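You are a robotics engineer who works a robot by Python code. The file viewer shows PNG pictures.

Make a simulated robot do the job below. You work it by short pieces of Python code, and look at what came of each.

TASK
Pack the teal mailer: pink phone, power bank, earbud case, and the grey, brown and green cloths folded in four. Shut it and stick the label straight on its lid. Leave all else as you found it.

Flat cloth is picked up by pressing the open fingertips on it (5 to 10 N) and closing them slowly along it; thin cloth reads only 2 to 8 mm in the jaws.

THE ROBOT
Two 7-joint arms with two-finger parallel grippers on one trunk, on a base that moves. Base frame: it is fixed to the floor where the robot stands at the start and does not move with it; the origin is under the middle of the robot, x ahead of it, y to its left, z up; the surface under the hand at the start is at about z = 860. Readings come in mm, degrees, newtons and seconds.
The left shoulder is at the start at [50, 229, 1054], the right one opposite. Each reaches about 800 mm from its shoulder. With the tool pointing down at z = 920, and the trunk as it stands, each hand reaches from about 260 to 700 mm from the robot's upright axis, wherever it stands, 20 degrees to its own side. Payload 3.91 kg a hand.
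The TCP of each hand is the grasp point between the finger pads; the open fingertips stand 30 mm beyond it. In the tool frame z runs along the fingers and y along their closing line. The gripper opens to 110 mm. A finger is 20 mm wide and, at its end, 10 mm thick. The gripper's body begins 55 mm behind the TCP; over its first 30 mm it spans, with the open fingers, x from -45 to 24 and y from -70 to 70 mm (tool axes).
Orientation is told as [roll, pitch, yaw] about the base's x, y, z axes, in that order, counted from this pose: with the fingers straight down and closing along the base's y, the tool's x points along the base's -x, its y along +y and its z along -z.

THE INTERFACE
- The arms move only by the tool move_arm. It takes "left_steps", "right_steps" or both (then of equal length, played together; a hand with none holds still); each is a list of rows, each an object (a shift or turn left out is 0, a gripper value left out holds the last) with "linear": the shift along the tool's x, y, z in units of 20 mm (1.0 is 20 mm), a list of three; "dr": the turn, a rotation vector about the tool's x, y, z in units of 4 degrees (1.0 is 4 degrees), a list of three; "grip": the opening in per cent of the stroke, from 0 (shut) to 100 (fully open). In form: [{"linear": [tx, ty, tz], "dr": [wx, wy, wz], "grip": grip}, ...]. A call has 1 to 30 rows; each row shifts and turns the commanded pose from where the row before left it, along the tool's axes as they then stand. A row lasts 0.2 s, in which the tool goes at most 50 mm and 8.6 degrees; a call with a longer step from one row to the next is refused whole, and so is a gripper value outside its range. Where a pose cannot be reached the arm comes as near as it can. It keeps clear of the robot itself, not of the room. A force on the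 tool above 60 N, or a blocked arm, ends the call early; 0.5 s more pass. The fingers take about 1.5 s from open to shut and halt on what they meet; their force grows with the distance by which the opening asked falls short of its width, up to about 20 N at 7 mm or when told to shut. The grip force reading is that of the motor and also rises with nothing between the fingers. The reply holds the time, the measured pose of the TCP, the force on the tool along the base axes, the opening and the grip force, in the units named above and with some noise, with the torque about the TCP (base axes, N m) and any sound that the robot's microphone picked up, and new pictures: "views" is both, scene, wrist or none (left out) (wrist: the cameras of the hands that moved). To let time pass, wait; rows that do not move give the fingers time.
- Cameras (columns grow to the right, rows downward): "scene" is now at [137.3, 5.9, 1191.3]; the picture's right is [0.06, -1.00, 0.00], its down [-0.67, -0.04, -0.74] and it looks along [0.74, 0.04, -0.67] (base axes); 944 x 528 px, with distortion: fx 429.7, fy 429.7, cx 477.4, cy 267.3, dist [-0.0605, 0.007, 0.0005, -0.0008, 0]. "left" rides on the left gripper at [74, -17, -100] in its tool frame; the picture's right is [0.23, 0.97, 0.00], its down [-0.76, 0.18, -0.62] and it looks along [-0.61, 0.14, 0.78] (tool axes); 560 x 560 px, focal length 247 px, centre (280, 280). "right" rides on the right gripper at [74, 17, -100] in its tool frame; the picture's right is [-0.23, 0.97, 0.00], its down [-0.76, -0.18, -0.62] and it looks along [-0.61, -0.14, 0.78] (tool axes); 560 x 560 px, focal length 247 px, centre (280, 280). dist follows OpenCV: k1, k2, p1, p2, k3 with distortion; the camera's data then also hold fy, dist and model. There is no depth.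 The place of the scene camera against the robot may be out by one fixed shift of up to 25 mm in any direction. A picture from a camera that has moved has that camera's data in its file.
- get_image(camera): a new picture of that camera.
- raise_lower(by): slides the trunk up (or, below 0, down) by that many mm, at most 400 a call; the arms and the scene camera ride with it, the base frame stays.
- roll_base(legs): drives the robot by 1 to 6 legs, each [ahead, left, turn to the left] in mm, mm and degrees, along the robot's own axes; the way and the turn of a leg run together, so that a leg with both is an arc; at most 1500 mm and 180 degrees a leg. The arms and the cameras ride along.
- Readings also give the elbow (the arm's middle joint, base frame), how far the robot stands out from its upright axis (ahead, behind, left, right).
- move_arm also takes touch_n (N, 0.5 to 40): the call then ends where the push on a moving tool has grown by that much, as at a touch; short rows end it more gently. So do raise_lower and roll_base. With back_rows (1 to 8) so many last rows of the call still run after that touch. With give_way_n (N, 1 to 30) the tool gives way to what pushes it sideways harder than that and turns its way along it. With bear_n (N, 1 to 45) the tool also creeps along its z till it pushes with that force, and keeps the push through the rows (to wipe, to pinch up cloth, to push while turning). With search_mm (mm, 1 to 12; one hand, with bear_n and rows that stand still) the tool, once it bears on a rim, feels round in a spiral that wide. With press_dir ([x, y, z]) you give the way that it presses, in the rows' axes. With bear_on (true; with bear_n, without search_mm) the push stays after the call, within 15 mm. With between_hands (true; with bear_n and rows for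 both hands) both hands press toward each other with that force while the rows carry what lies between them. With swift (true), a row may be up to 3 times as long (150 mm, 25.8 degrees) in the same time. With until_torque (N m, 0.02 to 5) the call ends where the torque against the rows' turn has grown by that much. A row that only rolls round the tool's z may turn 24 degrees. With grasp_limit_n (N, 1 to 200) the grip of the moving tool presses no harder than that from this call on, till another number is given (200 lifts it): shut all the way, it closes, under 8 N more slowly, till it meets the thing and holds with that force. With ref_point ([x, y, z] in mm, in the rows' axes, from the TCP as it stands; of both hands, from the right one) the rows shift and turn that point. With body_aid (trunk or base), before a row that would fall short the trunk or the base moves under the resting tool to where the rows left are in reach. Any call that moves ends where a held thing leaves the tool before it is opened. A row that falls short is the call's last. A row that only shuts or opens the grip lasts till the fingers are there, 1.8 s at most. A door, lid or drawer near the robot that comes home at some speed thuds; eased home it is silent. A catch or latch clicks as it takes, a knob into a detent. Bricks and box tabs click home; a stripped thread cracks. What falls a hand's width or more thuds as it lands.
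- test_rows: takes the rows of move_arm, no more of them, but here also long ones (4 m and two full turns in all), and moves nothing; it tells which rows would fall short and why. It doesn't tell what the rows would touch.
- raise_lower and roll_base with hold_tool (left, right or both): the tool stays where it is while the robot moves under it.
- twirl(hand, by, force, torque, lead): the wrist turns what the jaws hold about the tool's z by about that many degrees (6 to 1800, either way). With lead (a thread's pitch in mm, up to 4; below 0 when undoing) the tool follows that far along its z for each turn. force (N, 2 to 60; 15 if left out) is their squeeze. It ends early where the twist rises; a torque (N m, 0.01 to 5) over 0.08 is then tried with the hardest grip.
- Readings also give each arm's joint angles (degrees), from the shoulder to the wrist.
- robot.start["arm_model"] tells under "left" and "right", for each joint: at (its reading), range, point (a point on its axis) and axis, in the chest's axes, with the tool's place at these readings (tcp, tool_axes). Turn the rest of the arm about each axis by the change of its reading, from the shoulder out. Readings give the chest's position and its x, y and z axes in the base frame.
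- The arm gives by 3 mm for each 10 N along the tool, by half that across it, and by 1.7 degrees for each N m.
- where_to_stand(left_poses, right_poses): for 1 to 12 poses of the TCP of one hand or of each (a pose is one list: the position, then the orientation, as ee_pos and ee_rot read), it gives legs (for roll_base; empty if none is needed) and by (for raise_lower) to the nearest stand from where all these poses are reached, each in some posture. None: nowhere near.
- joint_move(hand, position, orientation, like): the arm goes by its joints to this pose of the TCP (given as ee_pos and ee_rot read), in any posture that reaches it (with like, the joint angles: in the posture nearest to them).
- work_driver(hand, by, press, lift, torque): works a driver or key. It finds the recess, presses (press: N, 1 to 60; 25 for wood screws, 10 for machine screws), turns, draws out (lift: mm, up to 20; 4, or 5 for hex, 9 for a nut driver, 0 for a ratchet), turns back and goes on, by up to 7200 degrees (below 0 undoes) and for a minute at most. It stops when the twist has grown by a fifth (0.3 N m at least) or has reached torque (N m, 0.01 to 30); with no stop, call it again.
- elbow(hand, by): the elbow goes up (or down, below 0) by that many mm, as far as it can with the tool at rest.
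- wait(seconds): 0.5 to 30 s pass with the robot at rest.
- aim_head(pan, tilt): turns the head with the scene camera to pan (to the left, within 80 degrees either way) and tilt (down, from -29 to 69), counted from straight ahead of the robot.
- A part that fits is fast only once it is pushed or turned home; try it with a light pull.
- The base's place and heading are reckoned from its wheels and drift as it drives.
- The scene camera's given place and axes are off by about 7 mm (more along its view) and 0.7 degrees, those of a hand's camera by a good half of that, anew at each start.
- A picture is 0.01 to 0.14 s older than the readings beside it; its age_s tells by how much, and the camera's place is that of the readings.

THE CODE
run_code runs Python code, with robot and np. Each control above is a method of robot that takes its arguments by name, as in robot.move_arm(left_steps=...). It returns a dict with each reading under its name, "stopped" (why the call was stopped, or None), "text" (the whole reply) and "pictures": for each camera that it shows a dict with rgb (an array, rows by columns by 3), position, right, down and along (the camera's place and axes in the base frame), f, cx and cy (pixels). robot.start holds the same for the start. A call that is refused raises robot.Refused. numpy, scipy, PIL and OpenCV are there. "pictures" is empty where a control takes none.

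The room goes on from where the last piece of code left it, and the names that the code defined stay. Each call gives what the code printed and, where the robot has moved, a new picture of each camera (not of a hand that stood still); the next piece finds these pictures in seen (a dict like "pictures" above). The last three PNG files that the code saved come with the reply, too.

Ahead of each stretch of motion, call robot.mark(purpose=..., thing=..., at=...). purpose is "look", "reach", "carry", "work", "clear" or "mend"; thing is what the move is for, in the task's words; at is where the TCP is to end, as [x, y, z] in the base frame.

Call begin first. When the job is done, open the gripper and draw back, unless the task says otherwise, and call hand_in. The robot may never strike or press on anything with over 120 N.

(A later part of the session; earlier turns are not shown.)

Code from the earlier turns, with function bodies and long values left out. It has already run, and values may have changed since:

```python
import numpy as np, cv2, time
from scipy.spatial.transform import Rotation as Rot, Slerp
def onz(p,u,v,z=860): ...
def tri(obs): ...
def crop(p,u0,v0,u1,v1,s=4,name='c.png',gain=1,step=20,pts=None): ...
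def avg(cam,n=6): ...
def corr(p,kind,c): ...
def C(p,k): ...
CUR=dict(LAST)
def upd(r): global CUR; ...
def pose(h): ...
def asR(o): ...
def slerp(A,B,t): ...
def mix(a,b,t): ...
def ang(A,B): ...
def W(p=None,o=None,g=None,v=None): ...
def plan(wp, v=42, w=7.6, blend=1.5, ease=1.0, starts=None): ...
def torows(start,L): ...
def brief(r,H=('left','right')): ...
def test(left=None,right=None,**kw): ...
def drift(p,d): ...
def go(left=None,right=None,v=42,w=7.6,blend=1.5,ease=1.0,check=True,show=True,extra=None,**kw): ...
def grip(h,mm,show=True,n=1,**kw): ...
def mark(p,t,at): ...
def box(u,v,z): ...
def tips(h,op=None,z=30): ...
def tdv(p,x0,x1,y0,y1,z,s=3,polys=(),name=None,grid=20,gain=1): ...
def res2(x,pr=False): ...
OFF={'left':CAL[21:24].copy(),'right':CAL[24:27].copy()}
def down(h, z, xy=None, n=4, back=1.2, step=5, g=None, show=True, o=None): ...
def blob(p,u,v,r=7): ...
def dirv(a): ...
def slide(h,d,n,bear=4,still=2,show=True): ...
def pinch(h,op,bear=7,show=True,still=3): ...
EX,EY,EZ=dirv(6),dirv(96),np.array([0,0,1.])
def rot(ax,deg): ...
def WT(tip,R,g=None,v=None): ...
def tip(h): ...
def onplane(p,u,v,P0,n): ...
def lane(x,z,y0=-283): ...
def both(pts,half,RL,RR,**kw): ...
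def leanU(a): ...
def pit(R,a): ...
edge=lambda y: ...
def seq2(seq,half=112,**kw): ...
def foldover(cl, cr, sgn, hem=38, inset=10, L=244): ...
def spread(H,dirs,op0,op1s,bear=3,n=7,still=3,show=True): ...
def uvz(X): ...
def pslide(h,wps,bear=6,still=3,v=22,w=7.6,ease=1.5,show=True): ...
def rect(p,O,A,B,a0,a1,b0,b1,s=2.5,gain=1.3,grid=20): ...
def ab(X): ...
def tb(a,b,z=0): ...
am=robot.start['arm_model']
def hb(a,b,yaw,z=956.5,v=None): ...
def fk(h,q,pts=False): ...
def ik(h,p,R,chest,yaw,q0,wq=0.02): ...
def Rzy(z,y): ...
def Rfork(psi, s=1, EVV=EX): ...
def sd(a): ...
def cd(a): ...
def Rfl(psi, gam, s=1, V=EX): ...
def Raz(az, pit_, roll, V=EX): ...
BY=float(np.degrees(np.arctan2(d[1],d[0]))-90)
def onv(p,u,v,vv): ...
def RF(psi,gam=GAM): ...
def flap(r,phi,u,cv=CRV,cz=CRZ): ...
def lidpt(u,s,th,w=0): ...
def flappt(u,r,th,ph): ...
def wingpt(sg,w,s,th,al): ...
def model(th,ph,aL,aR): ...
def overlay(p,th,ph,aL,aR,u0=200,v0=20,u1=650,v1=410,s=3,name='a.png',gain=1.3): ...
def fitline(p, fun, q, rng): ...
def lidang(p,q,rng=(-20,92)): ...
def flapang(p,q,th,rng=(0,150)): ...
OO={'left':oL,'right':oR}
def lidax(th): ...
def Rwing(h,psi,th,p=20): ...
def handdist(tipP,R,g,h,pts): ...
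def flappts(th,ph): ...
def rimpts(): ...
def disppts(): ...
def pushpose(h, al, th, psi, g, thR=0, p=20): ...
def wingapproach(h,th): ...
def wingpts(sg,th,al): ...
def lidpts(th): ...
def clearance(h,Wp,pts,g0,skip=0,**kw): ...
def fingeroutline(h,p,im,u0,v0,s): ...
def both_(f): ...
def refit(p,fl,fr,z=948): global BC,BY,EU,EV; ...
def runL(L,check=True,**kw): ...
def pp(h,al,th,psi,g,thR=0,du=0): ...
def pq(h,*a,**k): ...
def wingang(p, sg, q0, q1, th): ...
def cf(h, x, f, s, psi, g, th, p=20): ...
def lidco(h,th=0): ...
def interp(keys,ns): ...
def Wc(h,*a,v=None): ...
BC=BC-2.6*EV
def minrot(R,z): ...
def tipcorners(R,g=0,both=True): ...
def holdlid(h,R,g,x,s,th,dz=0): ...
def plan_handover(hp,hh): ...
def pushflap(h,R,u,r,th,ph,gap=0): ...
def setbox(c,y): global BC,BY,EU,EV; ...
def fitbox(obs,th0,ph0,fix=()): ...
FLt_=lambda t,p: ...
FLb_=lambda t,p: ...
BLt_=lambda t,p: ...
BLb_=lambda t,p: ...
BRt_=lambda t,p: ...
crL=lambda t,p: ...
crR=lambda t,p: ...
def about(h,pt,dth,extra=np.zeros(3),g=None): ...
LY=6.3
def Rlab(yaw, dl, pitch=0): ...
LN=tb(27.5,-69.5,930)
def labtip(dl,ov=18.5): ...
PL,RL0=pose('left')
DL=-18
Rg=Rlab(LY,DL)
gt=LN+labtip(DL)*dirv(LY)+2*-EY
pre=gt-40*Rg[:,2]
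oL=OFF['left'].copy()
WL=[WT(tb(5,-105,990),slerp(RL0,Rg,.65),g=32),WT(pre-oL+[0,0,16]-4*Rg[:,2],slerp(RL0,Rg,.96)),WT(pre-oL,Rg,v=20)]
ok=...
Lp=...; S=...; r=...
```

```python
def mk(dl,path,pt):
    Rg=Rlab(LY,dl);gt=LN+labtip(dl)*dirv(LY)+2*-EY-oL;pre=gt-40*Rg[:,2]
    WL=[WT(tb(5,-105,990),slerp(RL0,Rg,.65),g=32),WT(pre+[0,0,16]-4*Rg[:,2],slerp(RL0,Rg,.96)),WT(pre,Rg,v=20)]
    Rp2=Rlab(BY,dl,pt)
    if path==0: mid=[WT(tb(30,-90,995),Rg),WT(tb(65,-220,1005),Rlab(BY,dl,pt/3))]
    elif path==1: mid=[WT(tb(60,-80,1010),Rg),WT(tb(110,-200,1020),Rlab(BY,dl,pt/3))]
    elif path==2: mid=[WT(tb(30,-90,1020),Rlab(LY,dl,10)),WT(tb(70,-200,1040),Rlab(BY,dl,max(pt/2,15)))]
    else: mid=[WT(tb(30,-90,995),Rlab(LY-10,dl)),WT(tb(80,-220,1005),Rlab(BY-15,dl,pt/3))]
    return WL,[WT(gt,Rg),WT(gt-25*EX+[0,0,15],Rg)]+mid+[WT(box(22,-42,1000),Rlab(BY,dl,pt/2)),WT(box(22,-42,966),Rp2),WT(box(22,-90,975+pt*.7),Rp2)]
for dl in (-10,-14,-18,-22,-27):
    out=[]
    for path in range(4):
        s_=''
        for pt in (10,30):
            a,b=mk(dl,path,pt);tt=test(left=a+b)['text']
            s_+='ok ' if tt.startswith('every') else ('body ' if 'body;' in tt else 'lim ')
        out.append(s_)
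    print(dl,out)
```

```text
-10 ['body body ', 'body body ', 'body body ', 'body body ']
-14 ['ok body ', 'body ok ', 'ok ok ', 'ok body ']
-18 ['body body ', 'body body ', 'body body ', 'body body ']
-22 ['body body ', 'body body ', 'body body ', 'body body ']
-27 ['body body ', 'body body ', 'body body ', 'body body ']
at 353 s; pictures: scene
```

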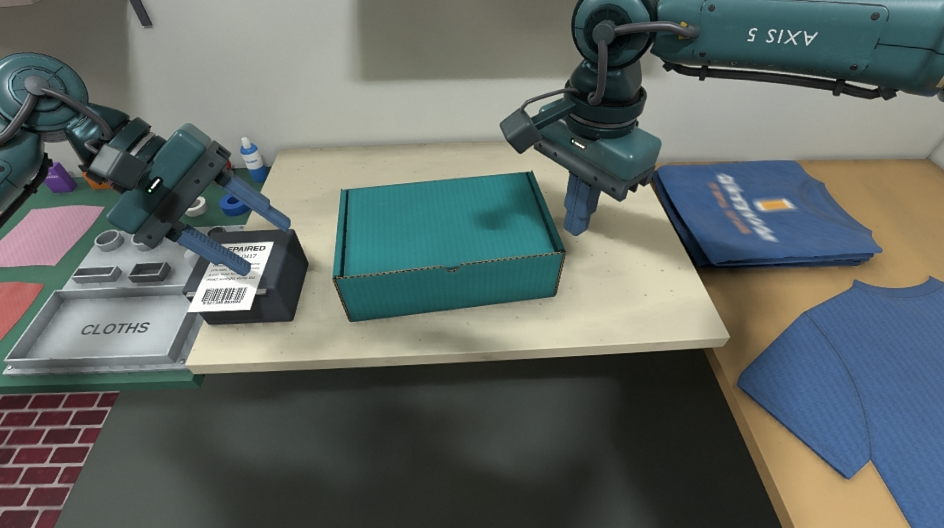

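```python
ch=np.array(CUR['chest position']);hy=np.degrees(np.arctan2(CUR['chest axes'][0][1],CUR['chest axes'][0][0]))
def manifold(h,p,R,ch,hy,n=60,seed=0):
    rng=np.random.default_rng(seed);rg=np.array(am[h]['range']);out=[]
    for i in range(n):
        q0=rng.uniform(rg[:,0],rg[:,1]);q,e,eo,el=ik(h,p,R,ch,hy,q0,wq=0.003)
        if e<.5 and eo<.3: out.append((q,ab(el)))
    out.sort(key=lambda k:(k[0][5]>0,k[1][2]));res=[]
    for q,el in out:
        if not res or np.abs(q-res[-1][0]).max()>12: res.append((q,el))
    return res
dl=-14
for nm,t_,R_ in [('pick',LN+16*EX,Rlab(LY,dl)),('place',box(22,-42,966),Rlab(BY,dl,14))]:
    print(nm)
    for q,el in manifold('left',t_-30*R_[:,2],R_,ch,hy): print('  ',np.round(q),np.round(el))
```

```text
pick
   [-17.  -1.  21. 115.  82. -34.  16.] [-452. -119.  904.]
   [ -6. -20.  37. 115.  73. -56.   9.] [-398. -213.  911.]
   [-21.  16.   9. 115.  90. -15.  19.] [-471.  -29.  923.]
   [-23.  30.   0. 115. 137.  -2. -20.] [-465.   36.  951.]
   [-23.  31.  -0. 115. 161.  -1. -43.] [-465.   40.  952.]
   [ -23.   31.   -1.  115. -161.   -1.  -81.] [-464.   43.  954.]
   [ -22.   39.   -6.  115.  -96.   -9. -141.] [-452.   76.  975.]
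   [  30.   72.  -81.  115.  -75.  -51. -134.] [-322.  170. 1110.]
   [  53.   72. -108.  115.  -72.  -58. -131.] [-292.  169. 1132.]
   [  73.   68. -132.  115.  -68.  -66. -128.] [-259.  162. 1155.]
   [ -10.  -15.   32.  115. -105.   50. -169.] [-416. -189.  906.]
   [ -20.   12.   12.  115.  -93.   20. -161.] [-469.  -52.  916.]
   [-23.  29.   1. 115. -52.   2. 169.] [-466.   34.  950.]
   [-23.  30.   0. 115. -35.   2. 153.] [-465.   38.  951.]
   [-23.  31.  -0. 115.  -1.   1. 119.] [-464.   41.  953.]
   [-23.  32.  -1. 115.  32.   1.  87.] [-463.   45.  955.]
   [ -4.  65. -40. 115. 100.  37.  42.] [-375.  157. 1064.]
   [ 15.  71. -64. 115. 103.  47.  44.] [-341.  168. 1094.]
   [ 31.  72. -83. 115. 106.  52.  46.] [-320.  170. 1111.]
   [  50.   72. -105.  115.  108.   58.   48.] [-296.  170. 1129.]
   [  63.   70. -120.  115.  110.   62.   50.] [-277.  167. 1142.]
   [  75.   67. -135.  115.  112.   67.   52.] [-253.  160. 1158.]
place
   [  6. -11. -32. 105. -38. -44. 122.] [-336. -189.  908.]
   [  0. -20. -26. 105. -36. -38. 110.] [-362. -233.  918.]
   [ 20.   5. -49. 105. -36. -58. 145.] [-265. -106.  919.]
   [ 42.  17. -74. 105. -27. -71. 169.] [-176.  -46.  985.]
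   [  65.   19.  -99.  105.  -15.  -80. -169.] [-111.  -40. 1077.]
   [ 105.   -7. -144.  105.   14.  -80. -120.] [ -81. -169. 1268.]
   [  3. -16. -29. 105. 143.  41. -64.] [-350. -211.  912.]
   [ 16.   2. -45. 105. 143.  55. -39.] [-281. -121.  913.]
   [  0. -20. -26. 105. 144.  38. -70.] [-362. -233.  918.]
   [ 24.   9. -54. 105. 145.  61. -30.] [-246.  -89.  928.]
   [ 46.  18. -79. 105. 155.  73.  -7.] [-161.  -41. 1002.]
   [ 59.  19. -92. 105. 161.  78.   5.] [-126.  -37. 1050.]
at 353 s; pictures: none, as the robot has not moved
```

```python
DL=-14
Rg=Rlab(LY,DL);gt=LN+labtip(DL)*dirv(LY)+2*-EY
Cc_=rot(EZ,hy);qn=np.array(CUR['left_joint angles'])
obst=disppts()+[box(u,v,952) for u in np.linspace(-145,145,20) for v in np.linspace(-87,87,12)]+[tb(a,b,860) for a in np.linspace(0,100,6) for b in np.linspace(-300,0,16)]
for back,up in ((45,0),(55,25),(60,45)):
    pre=gt-back*Rg[:,2]+[0,0,up]
    qt,e,eo,el=ik('left',pre-30*Rg[:,2],Rg,ch,hy,np.array([62,70,-118,118,-70,-62,-130.]));print(np.round(qt),round(e,1),ab(el))
    for f in np.linspace(0,1,9):
        P_,R_=fk('left',qn+(qt-qn)*f);P_=ch+Cc_@P_;R_=Cc_@R_;t_=P_+30*R_[:,2]
        print('    ',ab(t_),min(handdist(t_,R_,56,'left',obst).values()))
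q=qt
for nm,t_,R_ in [('pick',gt,Rg),('m1',tb(30,-90,995),Rg),('m2',tb(65,-220,1005),Rlab(BY,DL,4)),('m3',box(22,-42,1000),Rlab(BY,DL,7)),('pl',box(22,-42,966),Rlab(BY,DL,14)),('pl30',box(22,-42,966),Rlab(BY,DL,30))]:
    q,e,eo,el=ik('left',t_-30*R_[:,2],R_,ch,hy,q);print(nm,np.round(q),round(e,1),ab(el))
print(Rot.from_matrix(Rg@np.diag([-1,1,-1])).as_euler('xyz',degrees=True),Rot.from_matrix(RL0@np.diag([-1,1,-1])).as_euler('xyz',degrees=True),CUR['left_ee_rot'])
```

```text
[  59.   75. -121.  120.  -76.  -65. -130.] 0.0 [-304.4  176.7 1148.8]
     [  50.8 -152.4 1013.2] 59.0
     [  72.5 -181.   988.4] 38.5
     [  86.2 -200.1  966.2] 16.5
     [  91.7 -208.2  947.6] 10.8
     [  89.4 -204.3  933.7] 0.0
     [  79.6 -187.3  924.9] 0.0
     [  62.3 -156.9  921.4] 6.4
     [  36.4 -113.9  923. ] 19.9
     [ -0.1 -60.8 930. ] 32.0
[  61.   80. -121.  125.  -76.  -62. -132.] 0.0 [-325.9  184.1 1164.1]
     [  50.8 -152.4 1013.2] 59.0
     [  70.3 -178.   990.9] 39.0
     [  81.5 -195.   971. ] 22.3
     [  84.3 -202.2  955.2] 17.3
     [  79.6 -198.2  944.4] 0.0
     [  68.3 -181.9  939.3] 0.0
     [  50.4 -152.6  939.6] 11.3
     [  25.1 -110.8  945.1] 13.5
     [ -9.9 -58.4 955. ] 34.7
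[  62.   84. -120.  129.  -75.  -59. -133.] 0.0 [-342.8  188.  1175.1]
     [  50.8 -152.4 1013.2] 59.0
     [  68.6 -175.6  993.2] 40.2
     [  78.  -191.   975.6] 27.6
     [  79.  -197.4  962.1] 19.8
     [  72.9 -193.4  953.8] 7.1
     [  60.7 -177.7  951.4] 0.0
     [  42.9 -149.4  954.7] 0.0
     [  18.6 -108.7  962.9] 6.7
     [-14.7 -57.2 975. ] 39.9
pick [  61.   70. -117.  115.  -70.  -61. -131.] 0.0 [-279.7  167.  1139.1]
m1 [  66.   77. -115.  129.  -62.  -57. -141.] 0.0 [-305.3  179.5 1163.6]
m2 [  67.   48. -107.  128.  -34.  -79. -164.] 0.0 [-178.9   97.5 1113.3]
m3 [  67.   18. -101.  106.  -21.  -83. -169.] 0.0 [-106.   -40.3 1086.8]
pl [  65.   18. -100.  105.  -15.  -80. -169.] 0.0 [-109.6  -40.2 1078.8]
pl30 [  75.   19.  -99.  106.   10.  -76. -169.] 0.0 [ -92.9  -36.9 1126.4]
[-90.    0.   82.3] [-34.   17.8  26. ] [-34.0, 17.8, 26.0]
at 353 s; pictures: none, as the robot has not moved
```

```python
FLIP=np.diag([-1.,-1,1])
def Rlab2(yaw,dl,pitch=0): return Rlab(yaw,dl,pitch)@FLIP
def mk2(dl,path,pt,via):
    Rg=Rlab2(LY,dl);gt=LN+labtip(dl)*dirv(LY)+2*-EY-oL;pre=gt-40*Rg[:,2]
    Rm=Raz(via[0],via[1],0)
    WL=[WT(tb(10,-110,1005),Rm,g=32),WT(pre+[0,0,22]-6*Rg[:,2],slerp(Rm,Rg,.9)),WT(pre,Rg,v=20)]
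    Rp2=Rlab2(BY,dl,pt)
    if path==0: mid=[WT(tb(30,-90,995),Rg),WT(tb(65,-220,1005),Rlab2(BY,dl,pt/3))]
    else: mid=[WT(tb(30,-90,1020),Rlab2(LY,dl,10)),WT(tb(70,-200,1040),Rlab2(BY,dl,max(pt/2,15)))]
    return WL,[WT(gt,Rg),WT(gt-25*EX+[0,0,15],Rg)]+mid+[WT(box(22,-42,1000),Rlab2(BY,dl,pt/2)),WT(box(22,-42,966),Rp2),WT(box(22,-90,975+pt*.7),Rp2)]
for via in ((-45,30),(-45,5),(-25,25)):
  print(via,round(ang(RL0,Raz(via[0],via[1],0))),round(ang(Raz(via[0],via[1],0),Rlab2(LY,-14))))
  for dl in (-8,-14,-20):
    out=[]
    for path in range(2):
        s_=''
        for pt in (10,30):
            a,b=mk2(dl,path,pt,via);tt=test(left=a+b)['text']
            s_+='ok ' if tt.startswith('every') else ('body ' if 'body;' in tt else 'lim ')
        out.append(s_)
    print('  ',dl,out)
for nm,Rg_,like in (('A2',Rlab2(LY,-14),[62,80,-118,128,-72,-58,50.]),('B',Rlab(LY,-14),[35,80,-80,128,106,52,46.])):
  for tgt in (tb(-30,-60,1000),tb(-15,-55,985)):
    qt,e,eo,el=ik('left',tgt-30*Rg_[:,2],Rg_,ch,hy,np.array(like));o=[]
    for f in np.linspace(0,1,13):
        P_,R_=fk('left',qn+(qt-qn)*f);P_=ch+Cc_@P_;R_=Cc_@R_;t_=P_+30*R_[:,2];o.append(min(handdist(t_,R_,56,'left',obst).values()))
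    print(nm,np.round(qt),round(e,1),o)
```

```text
(-45, 30) 101 105
   -8 ['ok ok ', 'ok ok ']
   -14 ['ok ok ', 'ok ok ']
   -20 ['ok ok ', 'ok ok ']
(-45, 5) 103 96
   -8 ['ok ok ', 'ok ok ']
   -14 ['ok ok ', 'ok ok ']
   -20 ['ok ok ', 'ok ok ']
(-25, 25) 118 96
   -8 ['body body ', 'body body ']
   -14 ['body body ', 'body body ']
   -20 ['ok ok ', 'body body ']
A2 [  62.   90. -118.  135.  -75.  -57.   45.] 0.0 [59.0, 47.5, 44.0, 27.5, 16.7, 14.6, 19.8, 12.2, 13.8, 9.1, 18.2, 38.0, 62.8]
A2 [  62.   86. -118.  130.  -75.  -58.   47.] 0.0 [59.0, 47.3, 41.8, 24.3, 11.8, 5.8, 7.9, 6.1, 7.0, 0.7, 2.1, 17.5, 43.0]
B [ 29.  90. -86. 135. 105.  57.  44.] 0.0 [59.0, 81.5, 110.5, 109.0, 96.2, 81.6, 69.2, 87.1, 94.5, 110.4, 112.2, 93.3, 62.8]
B [ 30.  87. -85. 130. 105.  56.  46.] 0.0 [59.0, 80.8, 107.9, 106.0, 94.0, 76.5, 62.9, 76.5, 80.7, 93.3, 94.4, 74.1, 43.0]
at 353 s; pictures: scene
```

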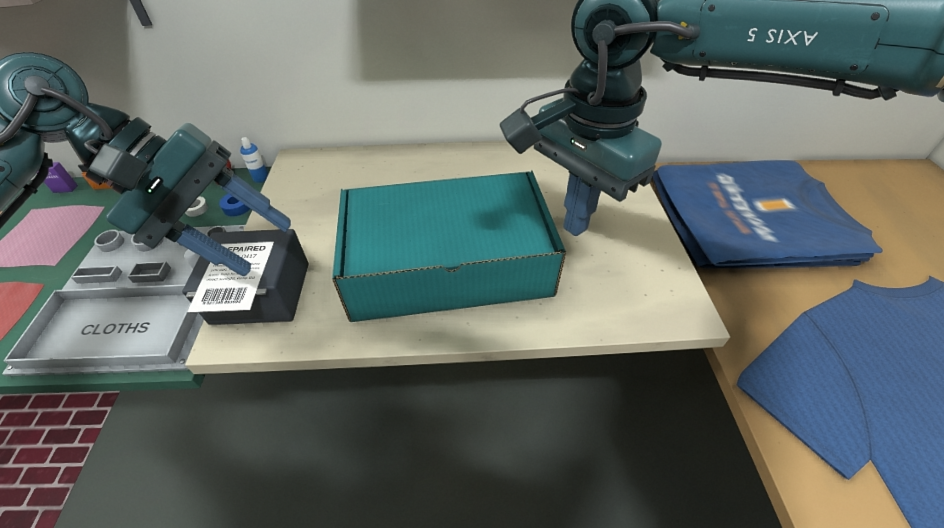

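```python
import inspect
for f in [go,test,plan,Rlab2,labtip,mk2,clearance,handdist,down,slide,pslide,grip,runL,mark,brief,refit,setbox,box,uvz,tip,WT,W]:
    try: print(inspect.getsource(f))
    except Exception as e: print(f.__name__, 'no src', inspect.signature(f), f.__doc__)
S=avg('scene',3)
from PIL import Image
print(type(S), S.keys() if hasattr(S,'keys') else '')
```

```text
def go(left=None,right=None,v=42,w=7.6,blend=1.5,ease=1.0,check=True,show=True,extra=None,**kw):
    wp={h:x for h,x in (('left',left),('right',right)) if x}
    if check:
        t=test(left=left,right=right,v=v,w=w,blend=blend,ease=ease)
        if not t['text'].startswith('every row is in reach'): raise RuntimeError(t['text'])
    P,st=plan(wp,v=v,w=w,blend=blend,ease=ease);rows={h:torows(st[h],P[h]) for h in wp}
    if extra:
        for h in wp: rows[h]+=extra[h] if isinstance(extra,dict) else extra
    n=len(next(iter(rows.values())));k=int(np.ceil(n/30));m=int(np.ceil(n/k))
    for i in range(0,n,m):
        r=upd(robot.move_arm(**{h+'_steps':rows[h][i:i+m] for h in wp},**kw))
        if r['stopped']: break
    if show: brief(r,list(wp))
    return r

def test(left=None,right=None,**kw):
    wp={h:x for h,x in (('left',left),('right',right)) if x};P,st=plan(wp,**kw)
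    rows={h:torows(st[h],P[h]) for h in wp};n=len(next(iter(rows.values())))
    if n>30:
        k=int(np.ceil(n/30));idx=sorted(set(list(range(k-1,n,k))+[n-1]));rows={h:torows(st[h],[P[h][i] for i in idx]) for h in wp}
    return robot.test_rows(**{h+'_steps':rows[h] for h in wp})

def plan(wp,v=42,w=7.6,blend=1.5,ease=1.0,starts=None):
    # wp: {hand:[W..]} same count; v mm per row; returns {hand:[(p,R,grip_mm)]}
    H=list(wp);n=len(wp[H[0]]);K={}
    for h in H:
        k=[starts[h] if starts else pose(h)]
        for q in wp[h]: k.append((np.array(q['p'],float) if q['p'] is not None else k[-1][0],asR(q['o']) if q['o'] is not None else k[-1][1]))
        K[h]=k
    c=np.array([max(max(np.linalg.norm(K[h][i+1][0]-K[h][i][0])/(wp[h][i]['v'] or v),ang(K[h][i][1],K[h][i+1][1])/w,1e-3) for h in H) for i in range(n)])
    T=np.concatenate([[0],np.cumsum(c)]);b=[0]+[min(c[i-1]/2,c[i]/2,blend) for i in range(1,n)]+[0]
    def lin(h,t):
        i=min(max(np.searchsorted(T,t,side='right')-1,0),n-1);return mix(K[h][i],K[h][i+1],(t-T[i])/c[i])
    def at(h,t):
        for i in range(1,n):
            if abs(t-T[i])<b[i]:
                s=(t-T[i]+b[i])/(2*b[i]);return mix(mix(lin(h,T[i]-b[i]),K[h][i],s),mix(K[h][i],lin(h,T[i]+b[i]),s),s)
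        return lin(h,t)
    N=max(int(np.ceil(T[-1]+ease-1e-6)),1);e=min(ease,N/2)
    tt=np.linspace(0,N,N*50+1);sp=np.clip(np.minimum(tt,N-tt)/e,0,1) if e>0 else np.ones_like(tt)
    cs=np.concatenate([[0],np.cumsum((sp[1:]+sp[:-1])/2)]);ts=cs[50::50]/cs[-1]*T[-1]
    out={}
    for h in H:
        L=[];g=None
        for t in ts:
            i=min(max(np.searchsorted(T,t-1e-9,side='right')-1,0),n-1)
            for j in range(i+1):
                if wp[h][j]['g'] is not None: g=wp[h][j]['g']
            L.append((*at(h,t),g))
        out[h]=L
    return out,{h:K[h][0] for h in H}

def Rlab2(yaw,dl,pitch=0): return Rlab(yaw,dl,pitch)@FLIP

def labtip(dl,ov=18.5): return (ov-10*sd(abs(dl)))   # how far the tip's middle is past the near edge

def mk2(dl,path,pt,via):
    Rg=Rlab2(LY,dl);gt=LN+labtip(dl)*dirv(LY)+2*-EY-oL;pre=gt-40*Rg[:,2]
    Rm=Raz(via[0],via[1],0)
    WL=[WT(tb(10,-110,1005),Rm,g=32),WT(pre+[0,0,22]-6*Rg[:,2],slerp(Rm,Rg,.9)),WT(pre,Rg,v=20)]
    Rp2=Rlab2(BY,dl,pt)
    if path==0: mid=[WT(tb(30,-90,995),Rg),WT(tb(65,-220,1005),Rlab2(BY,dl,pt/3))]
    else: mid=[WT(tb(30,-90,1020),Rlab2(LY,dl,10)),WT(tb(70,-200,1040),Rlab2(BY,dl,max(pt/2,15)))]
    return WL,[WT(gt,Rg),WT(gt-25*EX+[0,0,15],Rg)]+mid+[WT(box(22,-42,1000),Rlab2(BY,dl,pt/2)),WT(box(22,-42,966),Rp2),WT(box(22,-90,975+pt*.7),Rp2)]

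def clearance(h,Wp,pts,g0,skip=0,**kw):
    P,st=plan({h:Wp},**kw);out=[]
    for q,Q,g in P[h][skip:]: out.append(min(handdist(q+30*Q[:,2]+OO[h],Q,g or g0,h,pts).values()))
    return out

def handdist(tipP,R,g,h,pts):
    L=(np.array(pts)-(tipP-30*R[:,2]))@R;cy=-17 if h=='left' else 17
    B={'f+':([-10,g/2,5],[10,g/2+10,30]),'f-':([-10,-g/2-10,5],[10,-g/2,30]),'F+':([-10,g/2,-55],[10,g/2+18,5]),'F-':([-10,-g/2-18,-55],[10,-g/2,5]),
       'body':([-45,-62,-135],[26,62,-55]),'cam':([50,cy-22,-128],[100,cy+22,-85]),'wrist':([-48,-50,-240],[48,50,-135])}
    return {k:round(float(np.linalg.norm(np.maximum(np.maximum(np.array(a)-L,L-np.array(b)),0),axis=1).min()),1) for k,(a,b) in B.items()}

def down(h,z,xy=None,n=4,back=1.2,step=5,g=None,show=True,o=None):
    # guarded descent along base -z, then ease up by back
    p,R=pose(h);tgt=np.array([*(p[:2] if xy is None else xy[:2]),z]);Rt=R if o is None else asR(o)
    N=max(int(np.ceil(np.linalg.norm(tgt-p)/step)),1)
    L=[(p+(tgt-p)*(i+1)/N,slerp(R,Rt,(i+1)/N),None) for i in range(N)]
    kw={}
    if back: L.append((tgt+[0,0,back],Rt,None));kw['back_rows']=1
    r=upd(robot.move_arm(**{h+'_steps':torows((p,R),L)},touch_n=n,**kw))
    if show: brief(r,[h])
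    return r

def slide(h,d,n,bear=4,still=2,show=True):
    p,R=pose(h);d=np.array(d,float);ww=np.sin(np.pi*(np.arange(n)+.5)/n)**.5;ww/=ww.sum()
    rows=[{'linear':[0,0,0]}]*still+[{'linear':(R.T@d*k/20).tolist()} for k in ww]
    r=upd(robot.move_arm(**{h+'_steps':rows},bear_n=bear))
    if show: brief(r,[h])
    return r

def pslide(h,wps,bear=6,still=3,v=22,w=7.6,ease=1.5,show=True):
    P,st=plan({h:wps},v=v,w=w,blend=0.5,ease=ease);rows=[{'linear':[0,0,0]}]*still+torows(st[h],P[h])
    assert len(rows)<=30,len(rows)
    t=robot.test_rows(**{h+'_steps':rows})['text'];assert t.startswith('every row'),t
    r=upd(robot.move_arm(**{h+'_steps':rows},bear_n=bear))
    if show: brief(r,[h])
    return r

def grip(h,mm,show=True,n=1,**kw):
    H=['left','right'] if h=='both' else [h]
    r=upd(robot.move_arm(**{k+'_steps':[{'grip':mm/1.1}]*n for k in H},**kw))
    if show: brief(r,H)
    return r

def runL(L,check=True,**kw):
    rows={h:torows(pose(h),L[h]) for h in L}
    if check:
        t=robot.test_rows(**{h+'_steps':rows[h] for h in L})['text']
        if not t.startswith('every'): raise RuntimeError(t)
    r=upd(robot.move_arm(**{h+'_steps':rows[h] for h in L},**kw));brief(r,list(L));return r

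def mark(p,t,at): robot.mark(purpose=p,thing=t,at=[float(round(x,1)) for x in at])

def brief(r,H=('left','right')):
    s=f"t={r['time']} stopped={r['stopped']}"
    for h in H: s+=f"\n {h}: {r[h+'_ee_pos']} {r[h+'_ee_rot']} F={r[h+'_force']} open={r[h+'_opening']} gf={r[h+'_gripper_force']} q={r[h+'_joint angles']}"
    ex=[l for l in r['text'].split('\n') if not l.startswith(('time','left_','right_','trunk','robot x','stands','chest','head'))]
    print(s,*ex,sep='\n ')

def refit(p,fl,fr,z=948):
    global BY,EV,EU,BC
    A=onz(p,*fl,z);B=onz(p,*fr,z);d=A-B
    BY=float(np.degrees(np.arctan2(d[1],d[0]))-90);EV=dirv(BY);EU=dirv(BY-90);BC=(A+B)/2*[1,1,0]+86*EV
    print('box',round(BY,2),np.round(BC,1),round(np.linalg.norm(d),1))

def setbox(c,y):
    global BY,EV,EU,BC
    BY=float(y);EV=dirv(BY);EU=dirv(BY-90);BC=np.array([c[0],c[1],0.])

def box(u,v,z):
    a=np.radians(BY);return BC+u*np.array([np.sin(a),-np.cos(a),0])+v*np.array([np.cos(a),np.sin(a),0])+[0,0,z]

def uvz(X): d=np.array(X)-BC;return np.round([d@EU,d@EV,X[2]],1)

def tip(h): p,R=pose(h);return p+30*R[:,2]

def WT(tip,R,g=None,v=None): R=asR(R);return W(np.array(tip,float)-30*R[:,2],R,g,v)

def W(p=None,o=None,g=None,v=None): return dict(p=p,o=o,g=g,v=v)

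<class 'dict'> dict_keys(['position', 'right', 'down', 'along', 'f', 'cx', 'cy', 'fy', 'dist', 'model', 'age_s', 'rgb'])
at 353 s; pictures: none, as the robot has not moved
```

```python
print(FLIP)
Image.fromarray(np.clip(S['rgb'],0,255).astype('uint8')).resize((1888,1056),Image.LANCZOS).save('s.png')
Lp=avg('left',2)
Image.fromarray(np.clip(Lp['rgb'],0,255).astype('uint8')).resize((1120,1120),Image.LANCZOS).save('l.png')
```

```text
[[-1.  0.  0.]
 [ 0. -1.  0.]
 [ 0.  0.  1.]]
at 353 s; pictures: s.png, l.png
```

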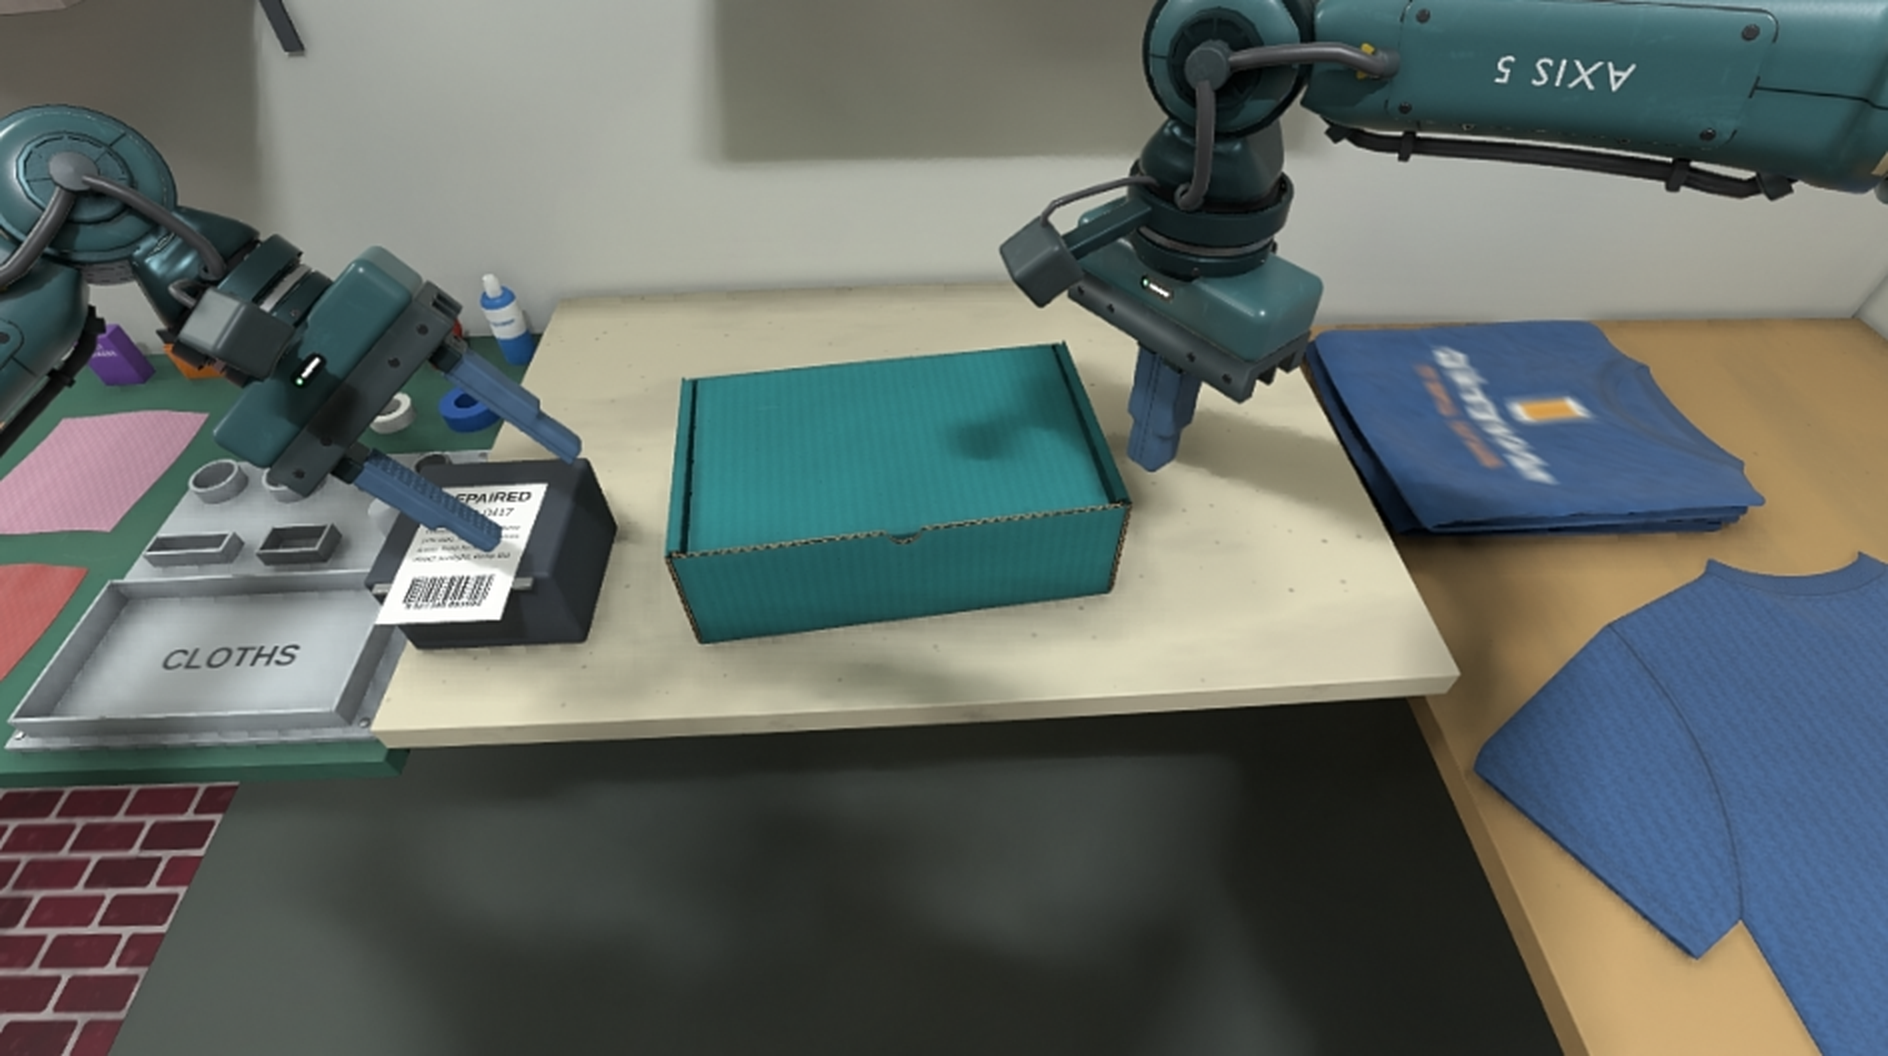

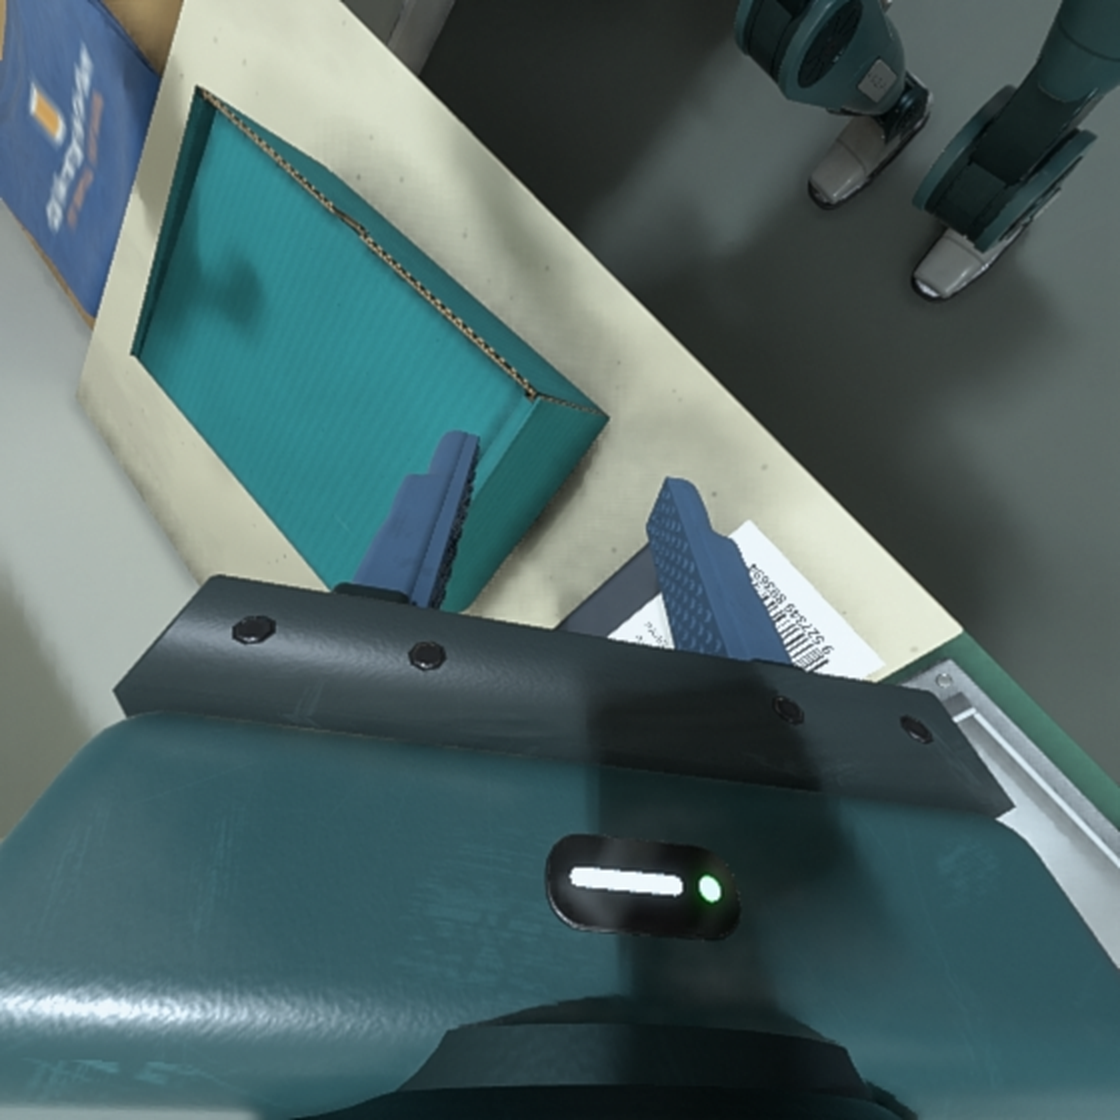

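```python
Sc=C(S,'s')
crop(S,320,160,580,330,5,'c.png',1.3,20)
crop(S,170,215,320,335,8,'d.png',1.2,10)
WL,W2=mk2(-14,0,10,(-45,30))
print(test(left=WL)['text'])
print(clearance('left',WL,obst,56))
for w in WL+W2: print(np.round(ab(w['p']+30*w['o'][:,2]),1), np.round(w['p'],1), np.round(w['o'][:,2],2))
print(LN, ab(LN), oL, OO)
print(CUR['text'])
```

```text
every row is in reach
[62.1, 61.2, 60.6, 59.9, 59.9, 60.6, 61.7, 63.1, 64.8, 66.1, 67.2, 68.1, 66.0, 62.9, 58.0, 52.5, 46.7, 41.3, 36.6, 32.5, 29.4, 27.3, 25.4, 23.3, 21.8, 21.4, 23.0, 23.3, 25.4]
[  10. -110. 1005.] [ 360.    38.4 1020. ] [ 0.67 -0.55 -0.5 ]
[ -1.5 -61.8 954.3] [334.4  75.2 954.4] [ 0.98 -0.22 -0.  ]
[  4.4 -63.2 932.3] [339.9  72.  932.3] [ 0.99 -0.13  0.  ]
[ 43.2 -72.7 932.3] [379.6  66.6 932.3] [ 0.99 -0.13  0.  ]
[ 18.2 -72.7 947.3] [354.7  64.  947.3] [ 0.99 -0.13  0.  ]
[ 30. -90. 995.] [368.2  48.  995. ] [ 0.99 -0.13  0.  ]
[  65. -220. 1005.] [ 416.4  -80.2 1006.7] [ 1.   -0.05 -0.06]
[ 114.5 -367.8 1000. ] [ 481.2 -222.1 1002.5] [ 1.   -0.05 -0.08]
[ 114.5 -367.8  966. ] [ 481.5 -222.   971.1] [ 0.98 -0.05 -0.17]
[  66.7 -372.4  982. ] [ 434.5 -231.5  987.1] [ 0.98 -0.05 -0.17]
[393.31  64.16 930.  ] [ 27.5 -69.5 930. ] [ 0.22  1.33 -2.25] {'left': array([ 0.5 , -1.16, -2.25]), 'right': array([ 1.01, -0.28,  1.91])}
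time: 353.2
left_ee_pos: [424.5, 2.6, 1036.5]
left_ee_rot: [-34.0, 17.8, 26.0]
left_force: [-0.1, 0.0, 0.0]
left_torque: [0.01, -0.02, 0.02]
left_opening: 56.2
left_gripper_force: 0.0
left_joint angles: [54.4, 48.6, -41.1, 91.4, -79.6, 91.4, -119.1]
left_elbow: [151.0, 214.0, 1094.1]
right_ee_pos: [470.2, -351.0, 1038.7]
right_ee_rot: [0.0, -0.2, -47.9]
right_force: [0.5, 0.4, -0.3]
right_torque: [-0.07, 0.07, 0.0]
right_opening: 0.0
right_gripper_force: 0.0
right_joint angles: [104.7, 32.3, -106.5, 91.9, -77.9, 81.4, -69.5]
right_elbow: [314.9, -605.1, 1269.9]
trunk travel left (down, up): [-427.0, 76.0]
robot x, y, heading: [-33.1, -260.0, 5.8]
stands out: [550.0, 300.0, 530.0, 450.0]
chest position: [-35.3, -260.3, 1206.6]
chest axes: [[0.995, 0.1003, -0.0003], [-0.1003, 0.995, 0.0], [0.0003, 0.0, 1.0]]
head pan, tilt: [-3.1, 48.0]
at 353 s; pictures: scene, c.png, d.png
```

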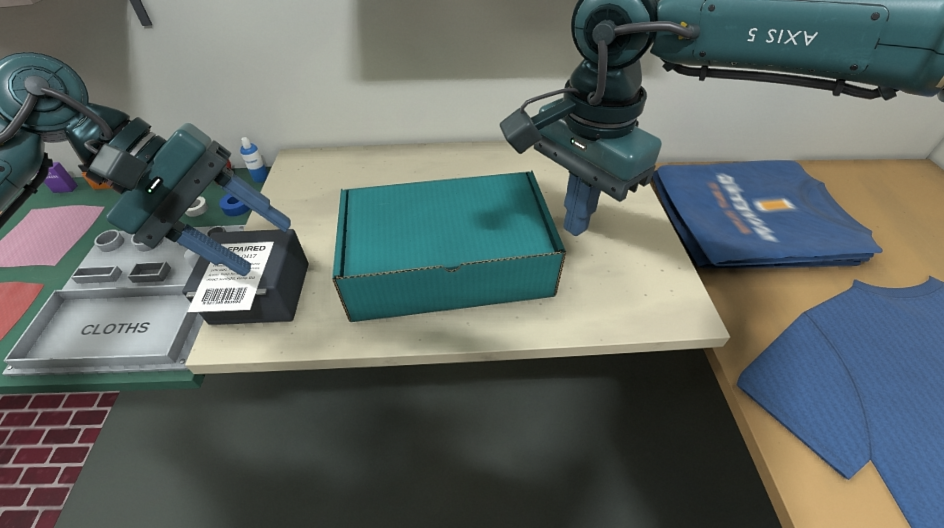

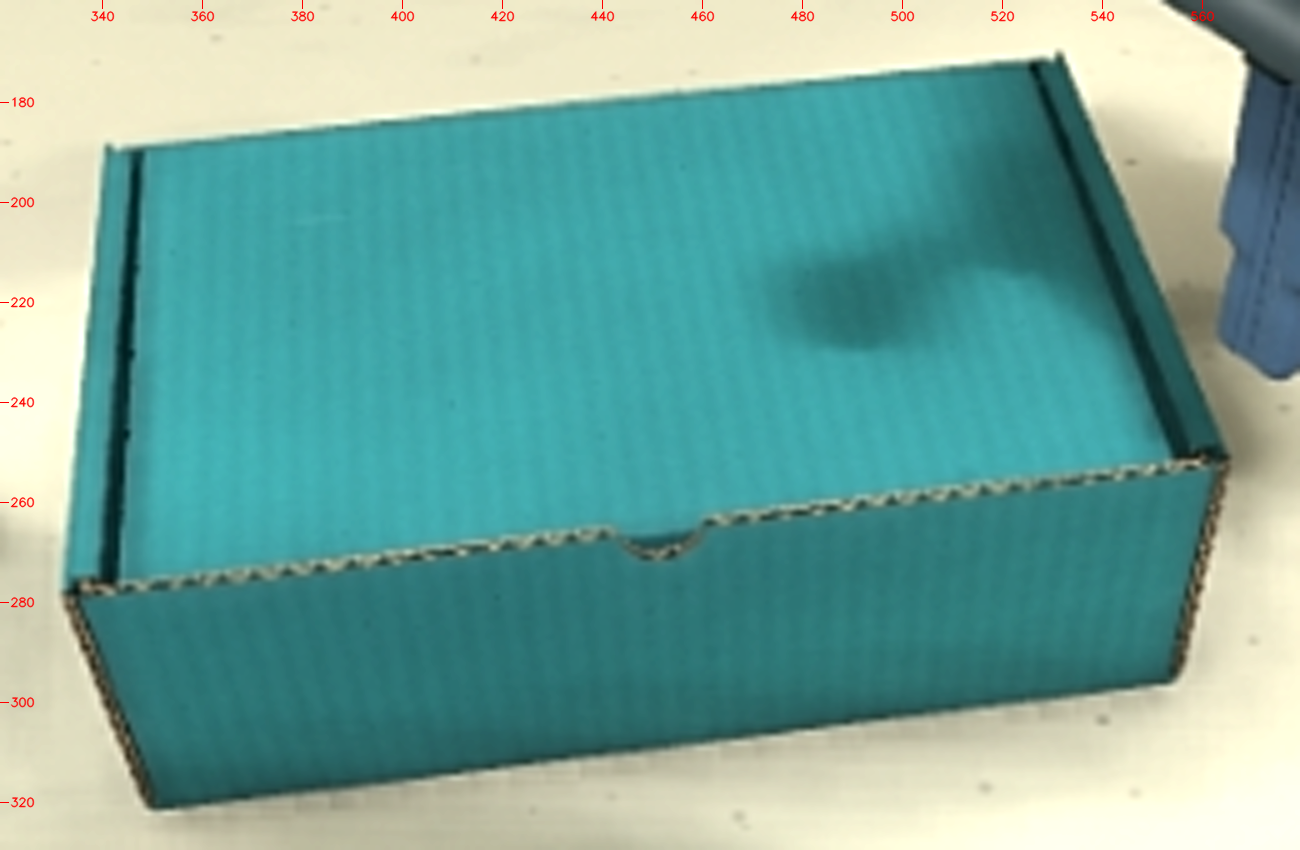

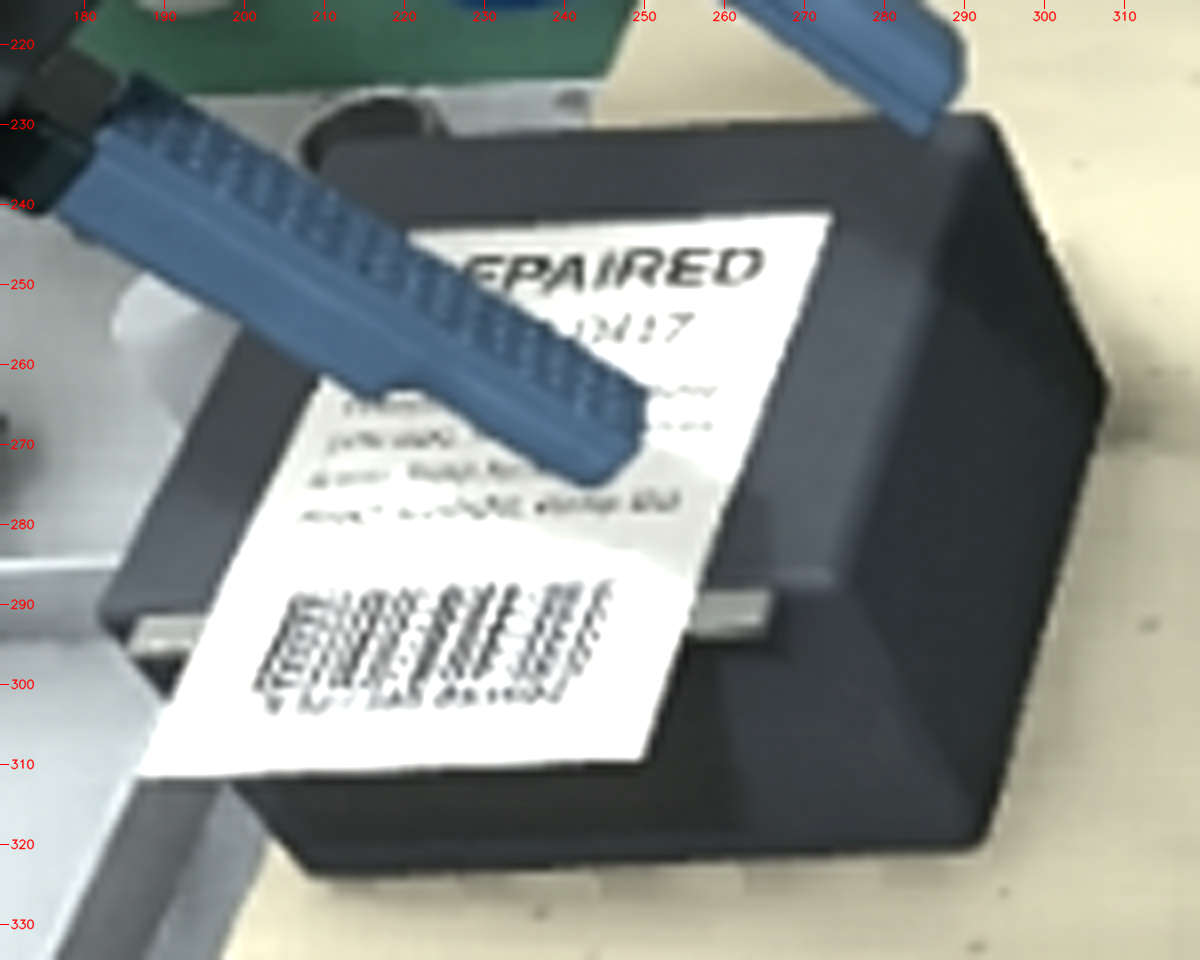

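```python
print(BC,BY)
refit(Sc,(332.4,277.5),(565.2,250.8),z=950)
print(np.round(ab(onz(Sc,186.7,311.5,930)),1),np.round(ab(onz(Sc,249.8,309.5,930)),1),np.round(ab(onz(Sc,273.4,241.2,930)),1))
mark('reach','label',W2[0]['p'])
r=go(left=WL)
Lp=avg('left',3);S=avg('scene',3);Sc=C(S,'s');Lc=C(Lp,'l')
crop(Lp,120,120,440,440,3.5,'l.png',1.1,20)
crop(S,100,200,330,400,5,'d.png',1.2,10)
```

```text
[ 547.87 -193.57    0.  ] 11.411419469572948
box 11.59 [ 548.7 -193.5    0. ] 287.3
[ 29.  -31.4 930. ] [  28.1 -108.4  930. ] [ 143.9 -106.9  930. ]
t=360.0 stopped=None
 left: [339.3, 72.4, 932.5] [90.0, 0.0, -97.7] F=[-0.2, -0.3, -0.8] open=32.0 gf=0.1 q=[25.7, 76.8, -82.8, 119.6, 101.7, 56.0, -132.9]
 left joints allow a turn about the tool's z of: [40.0, -300.0]
at 360 s; pictures: scene, left, l.png, d.png
```

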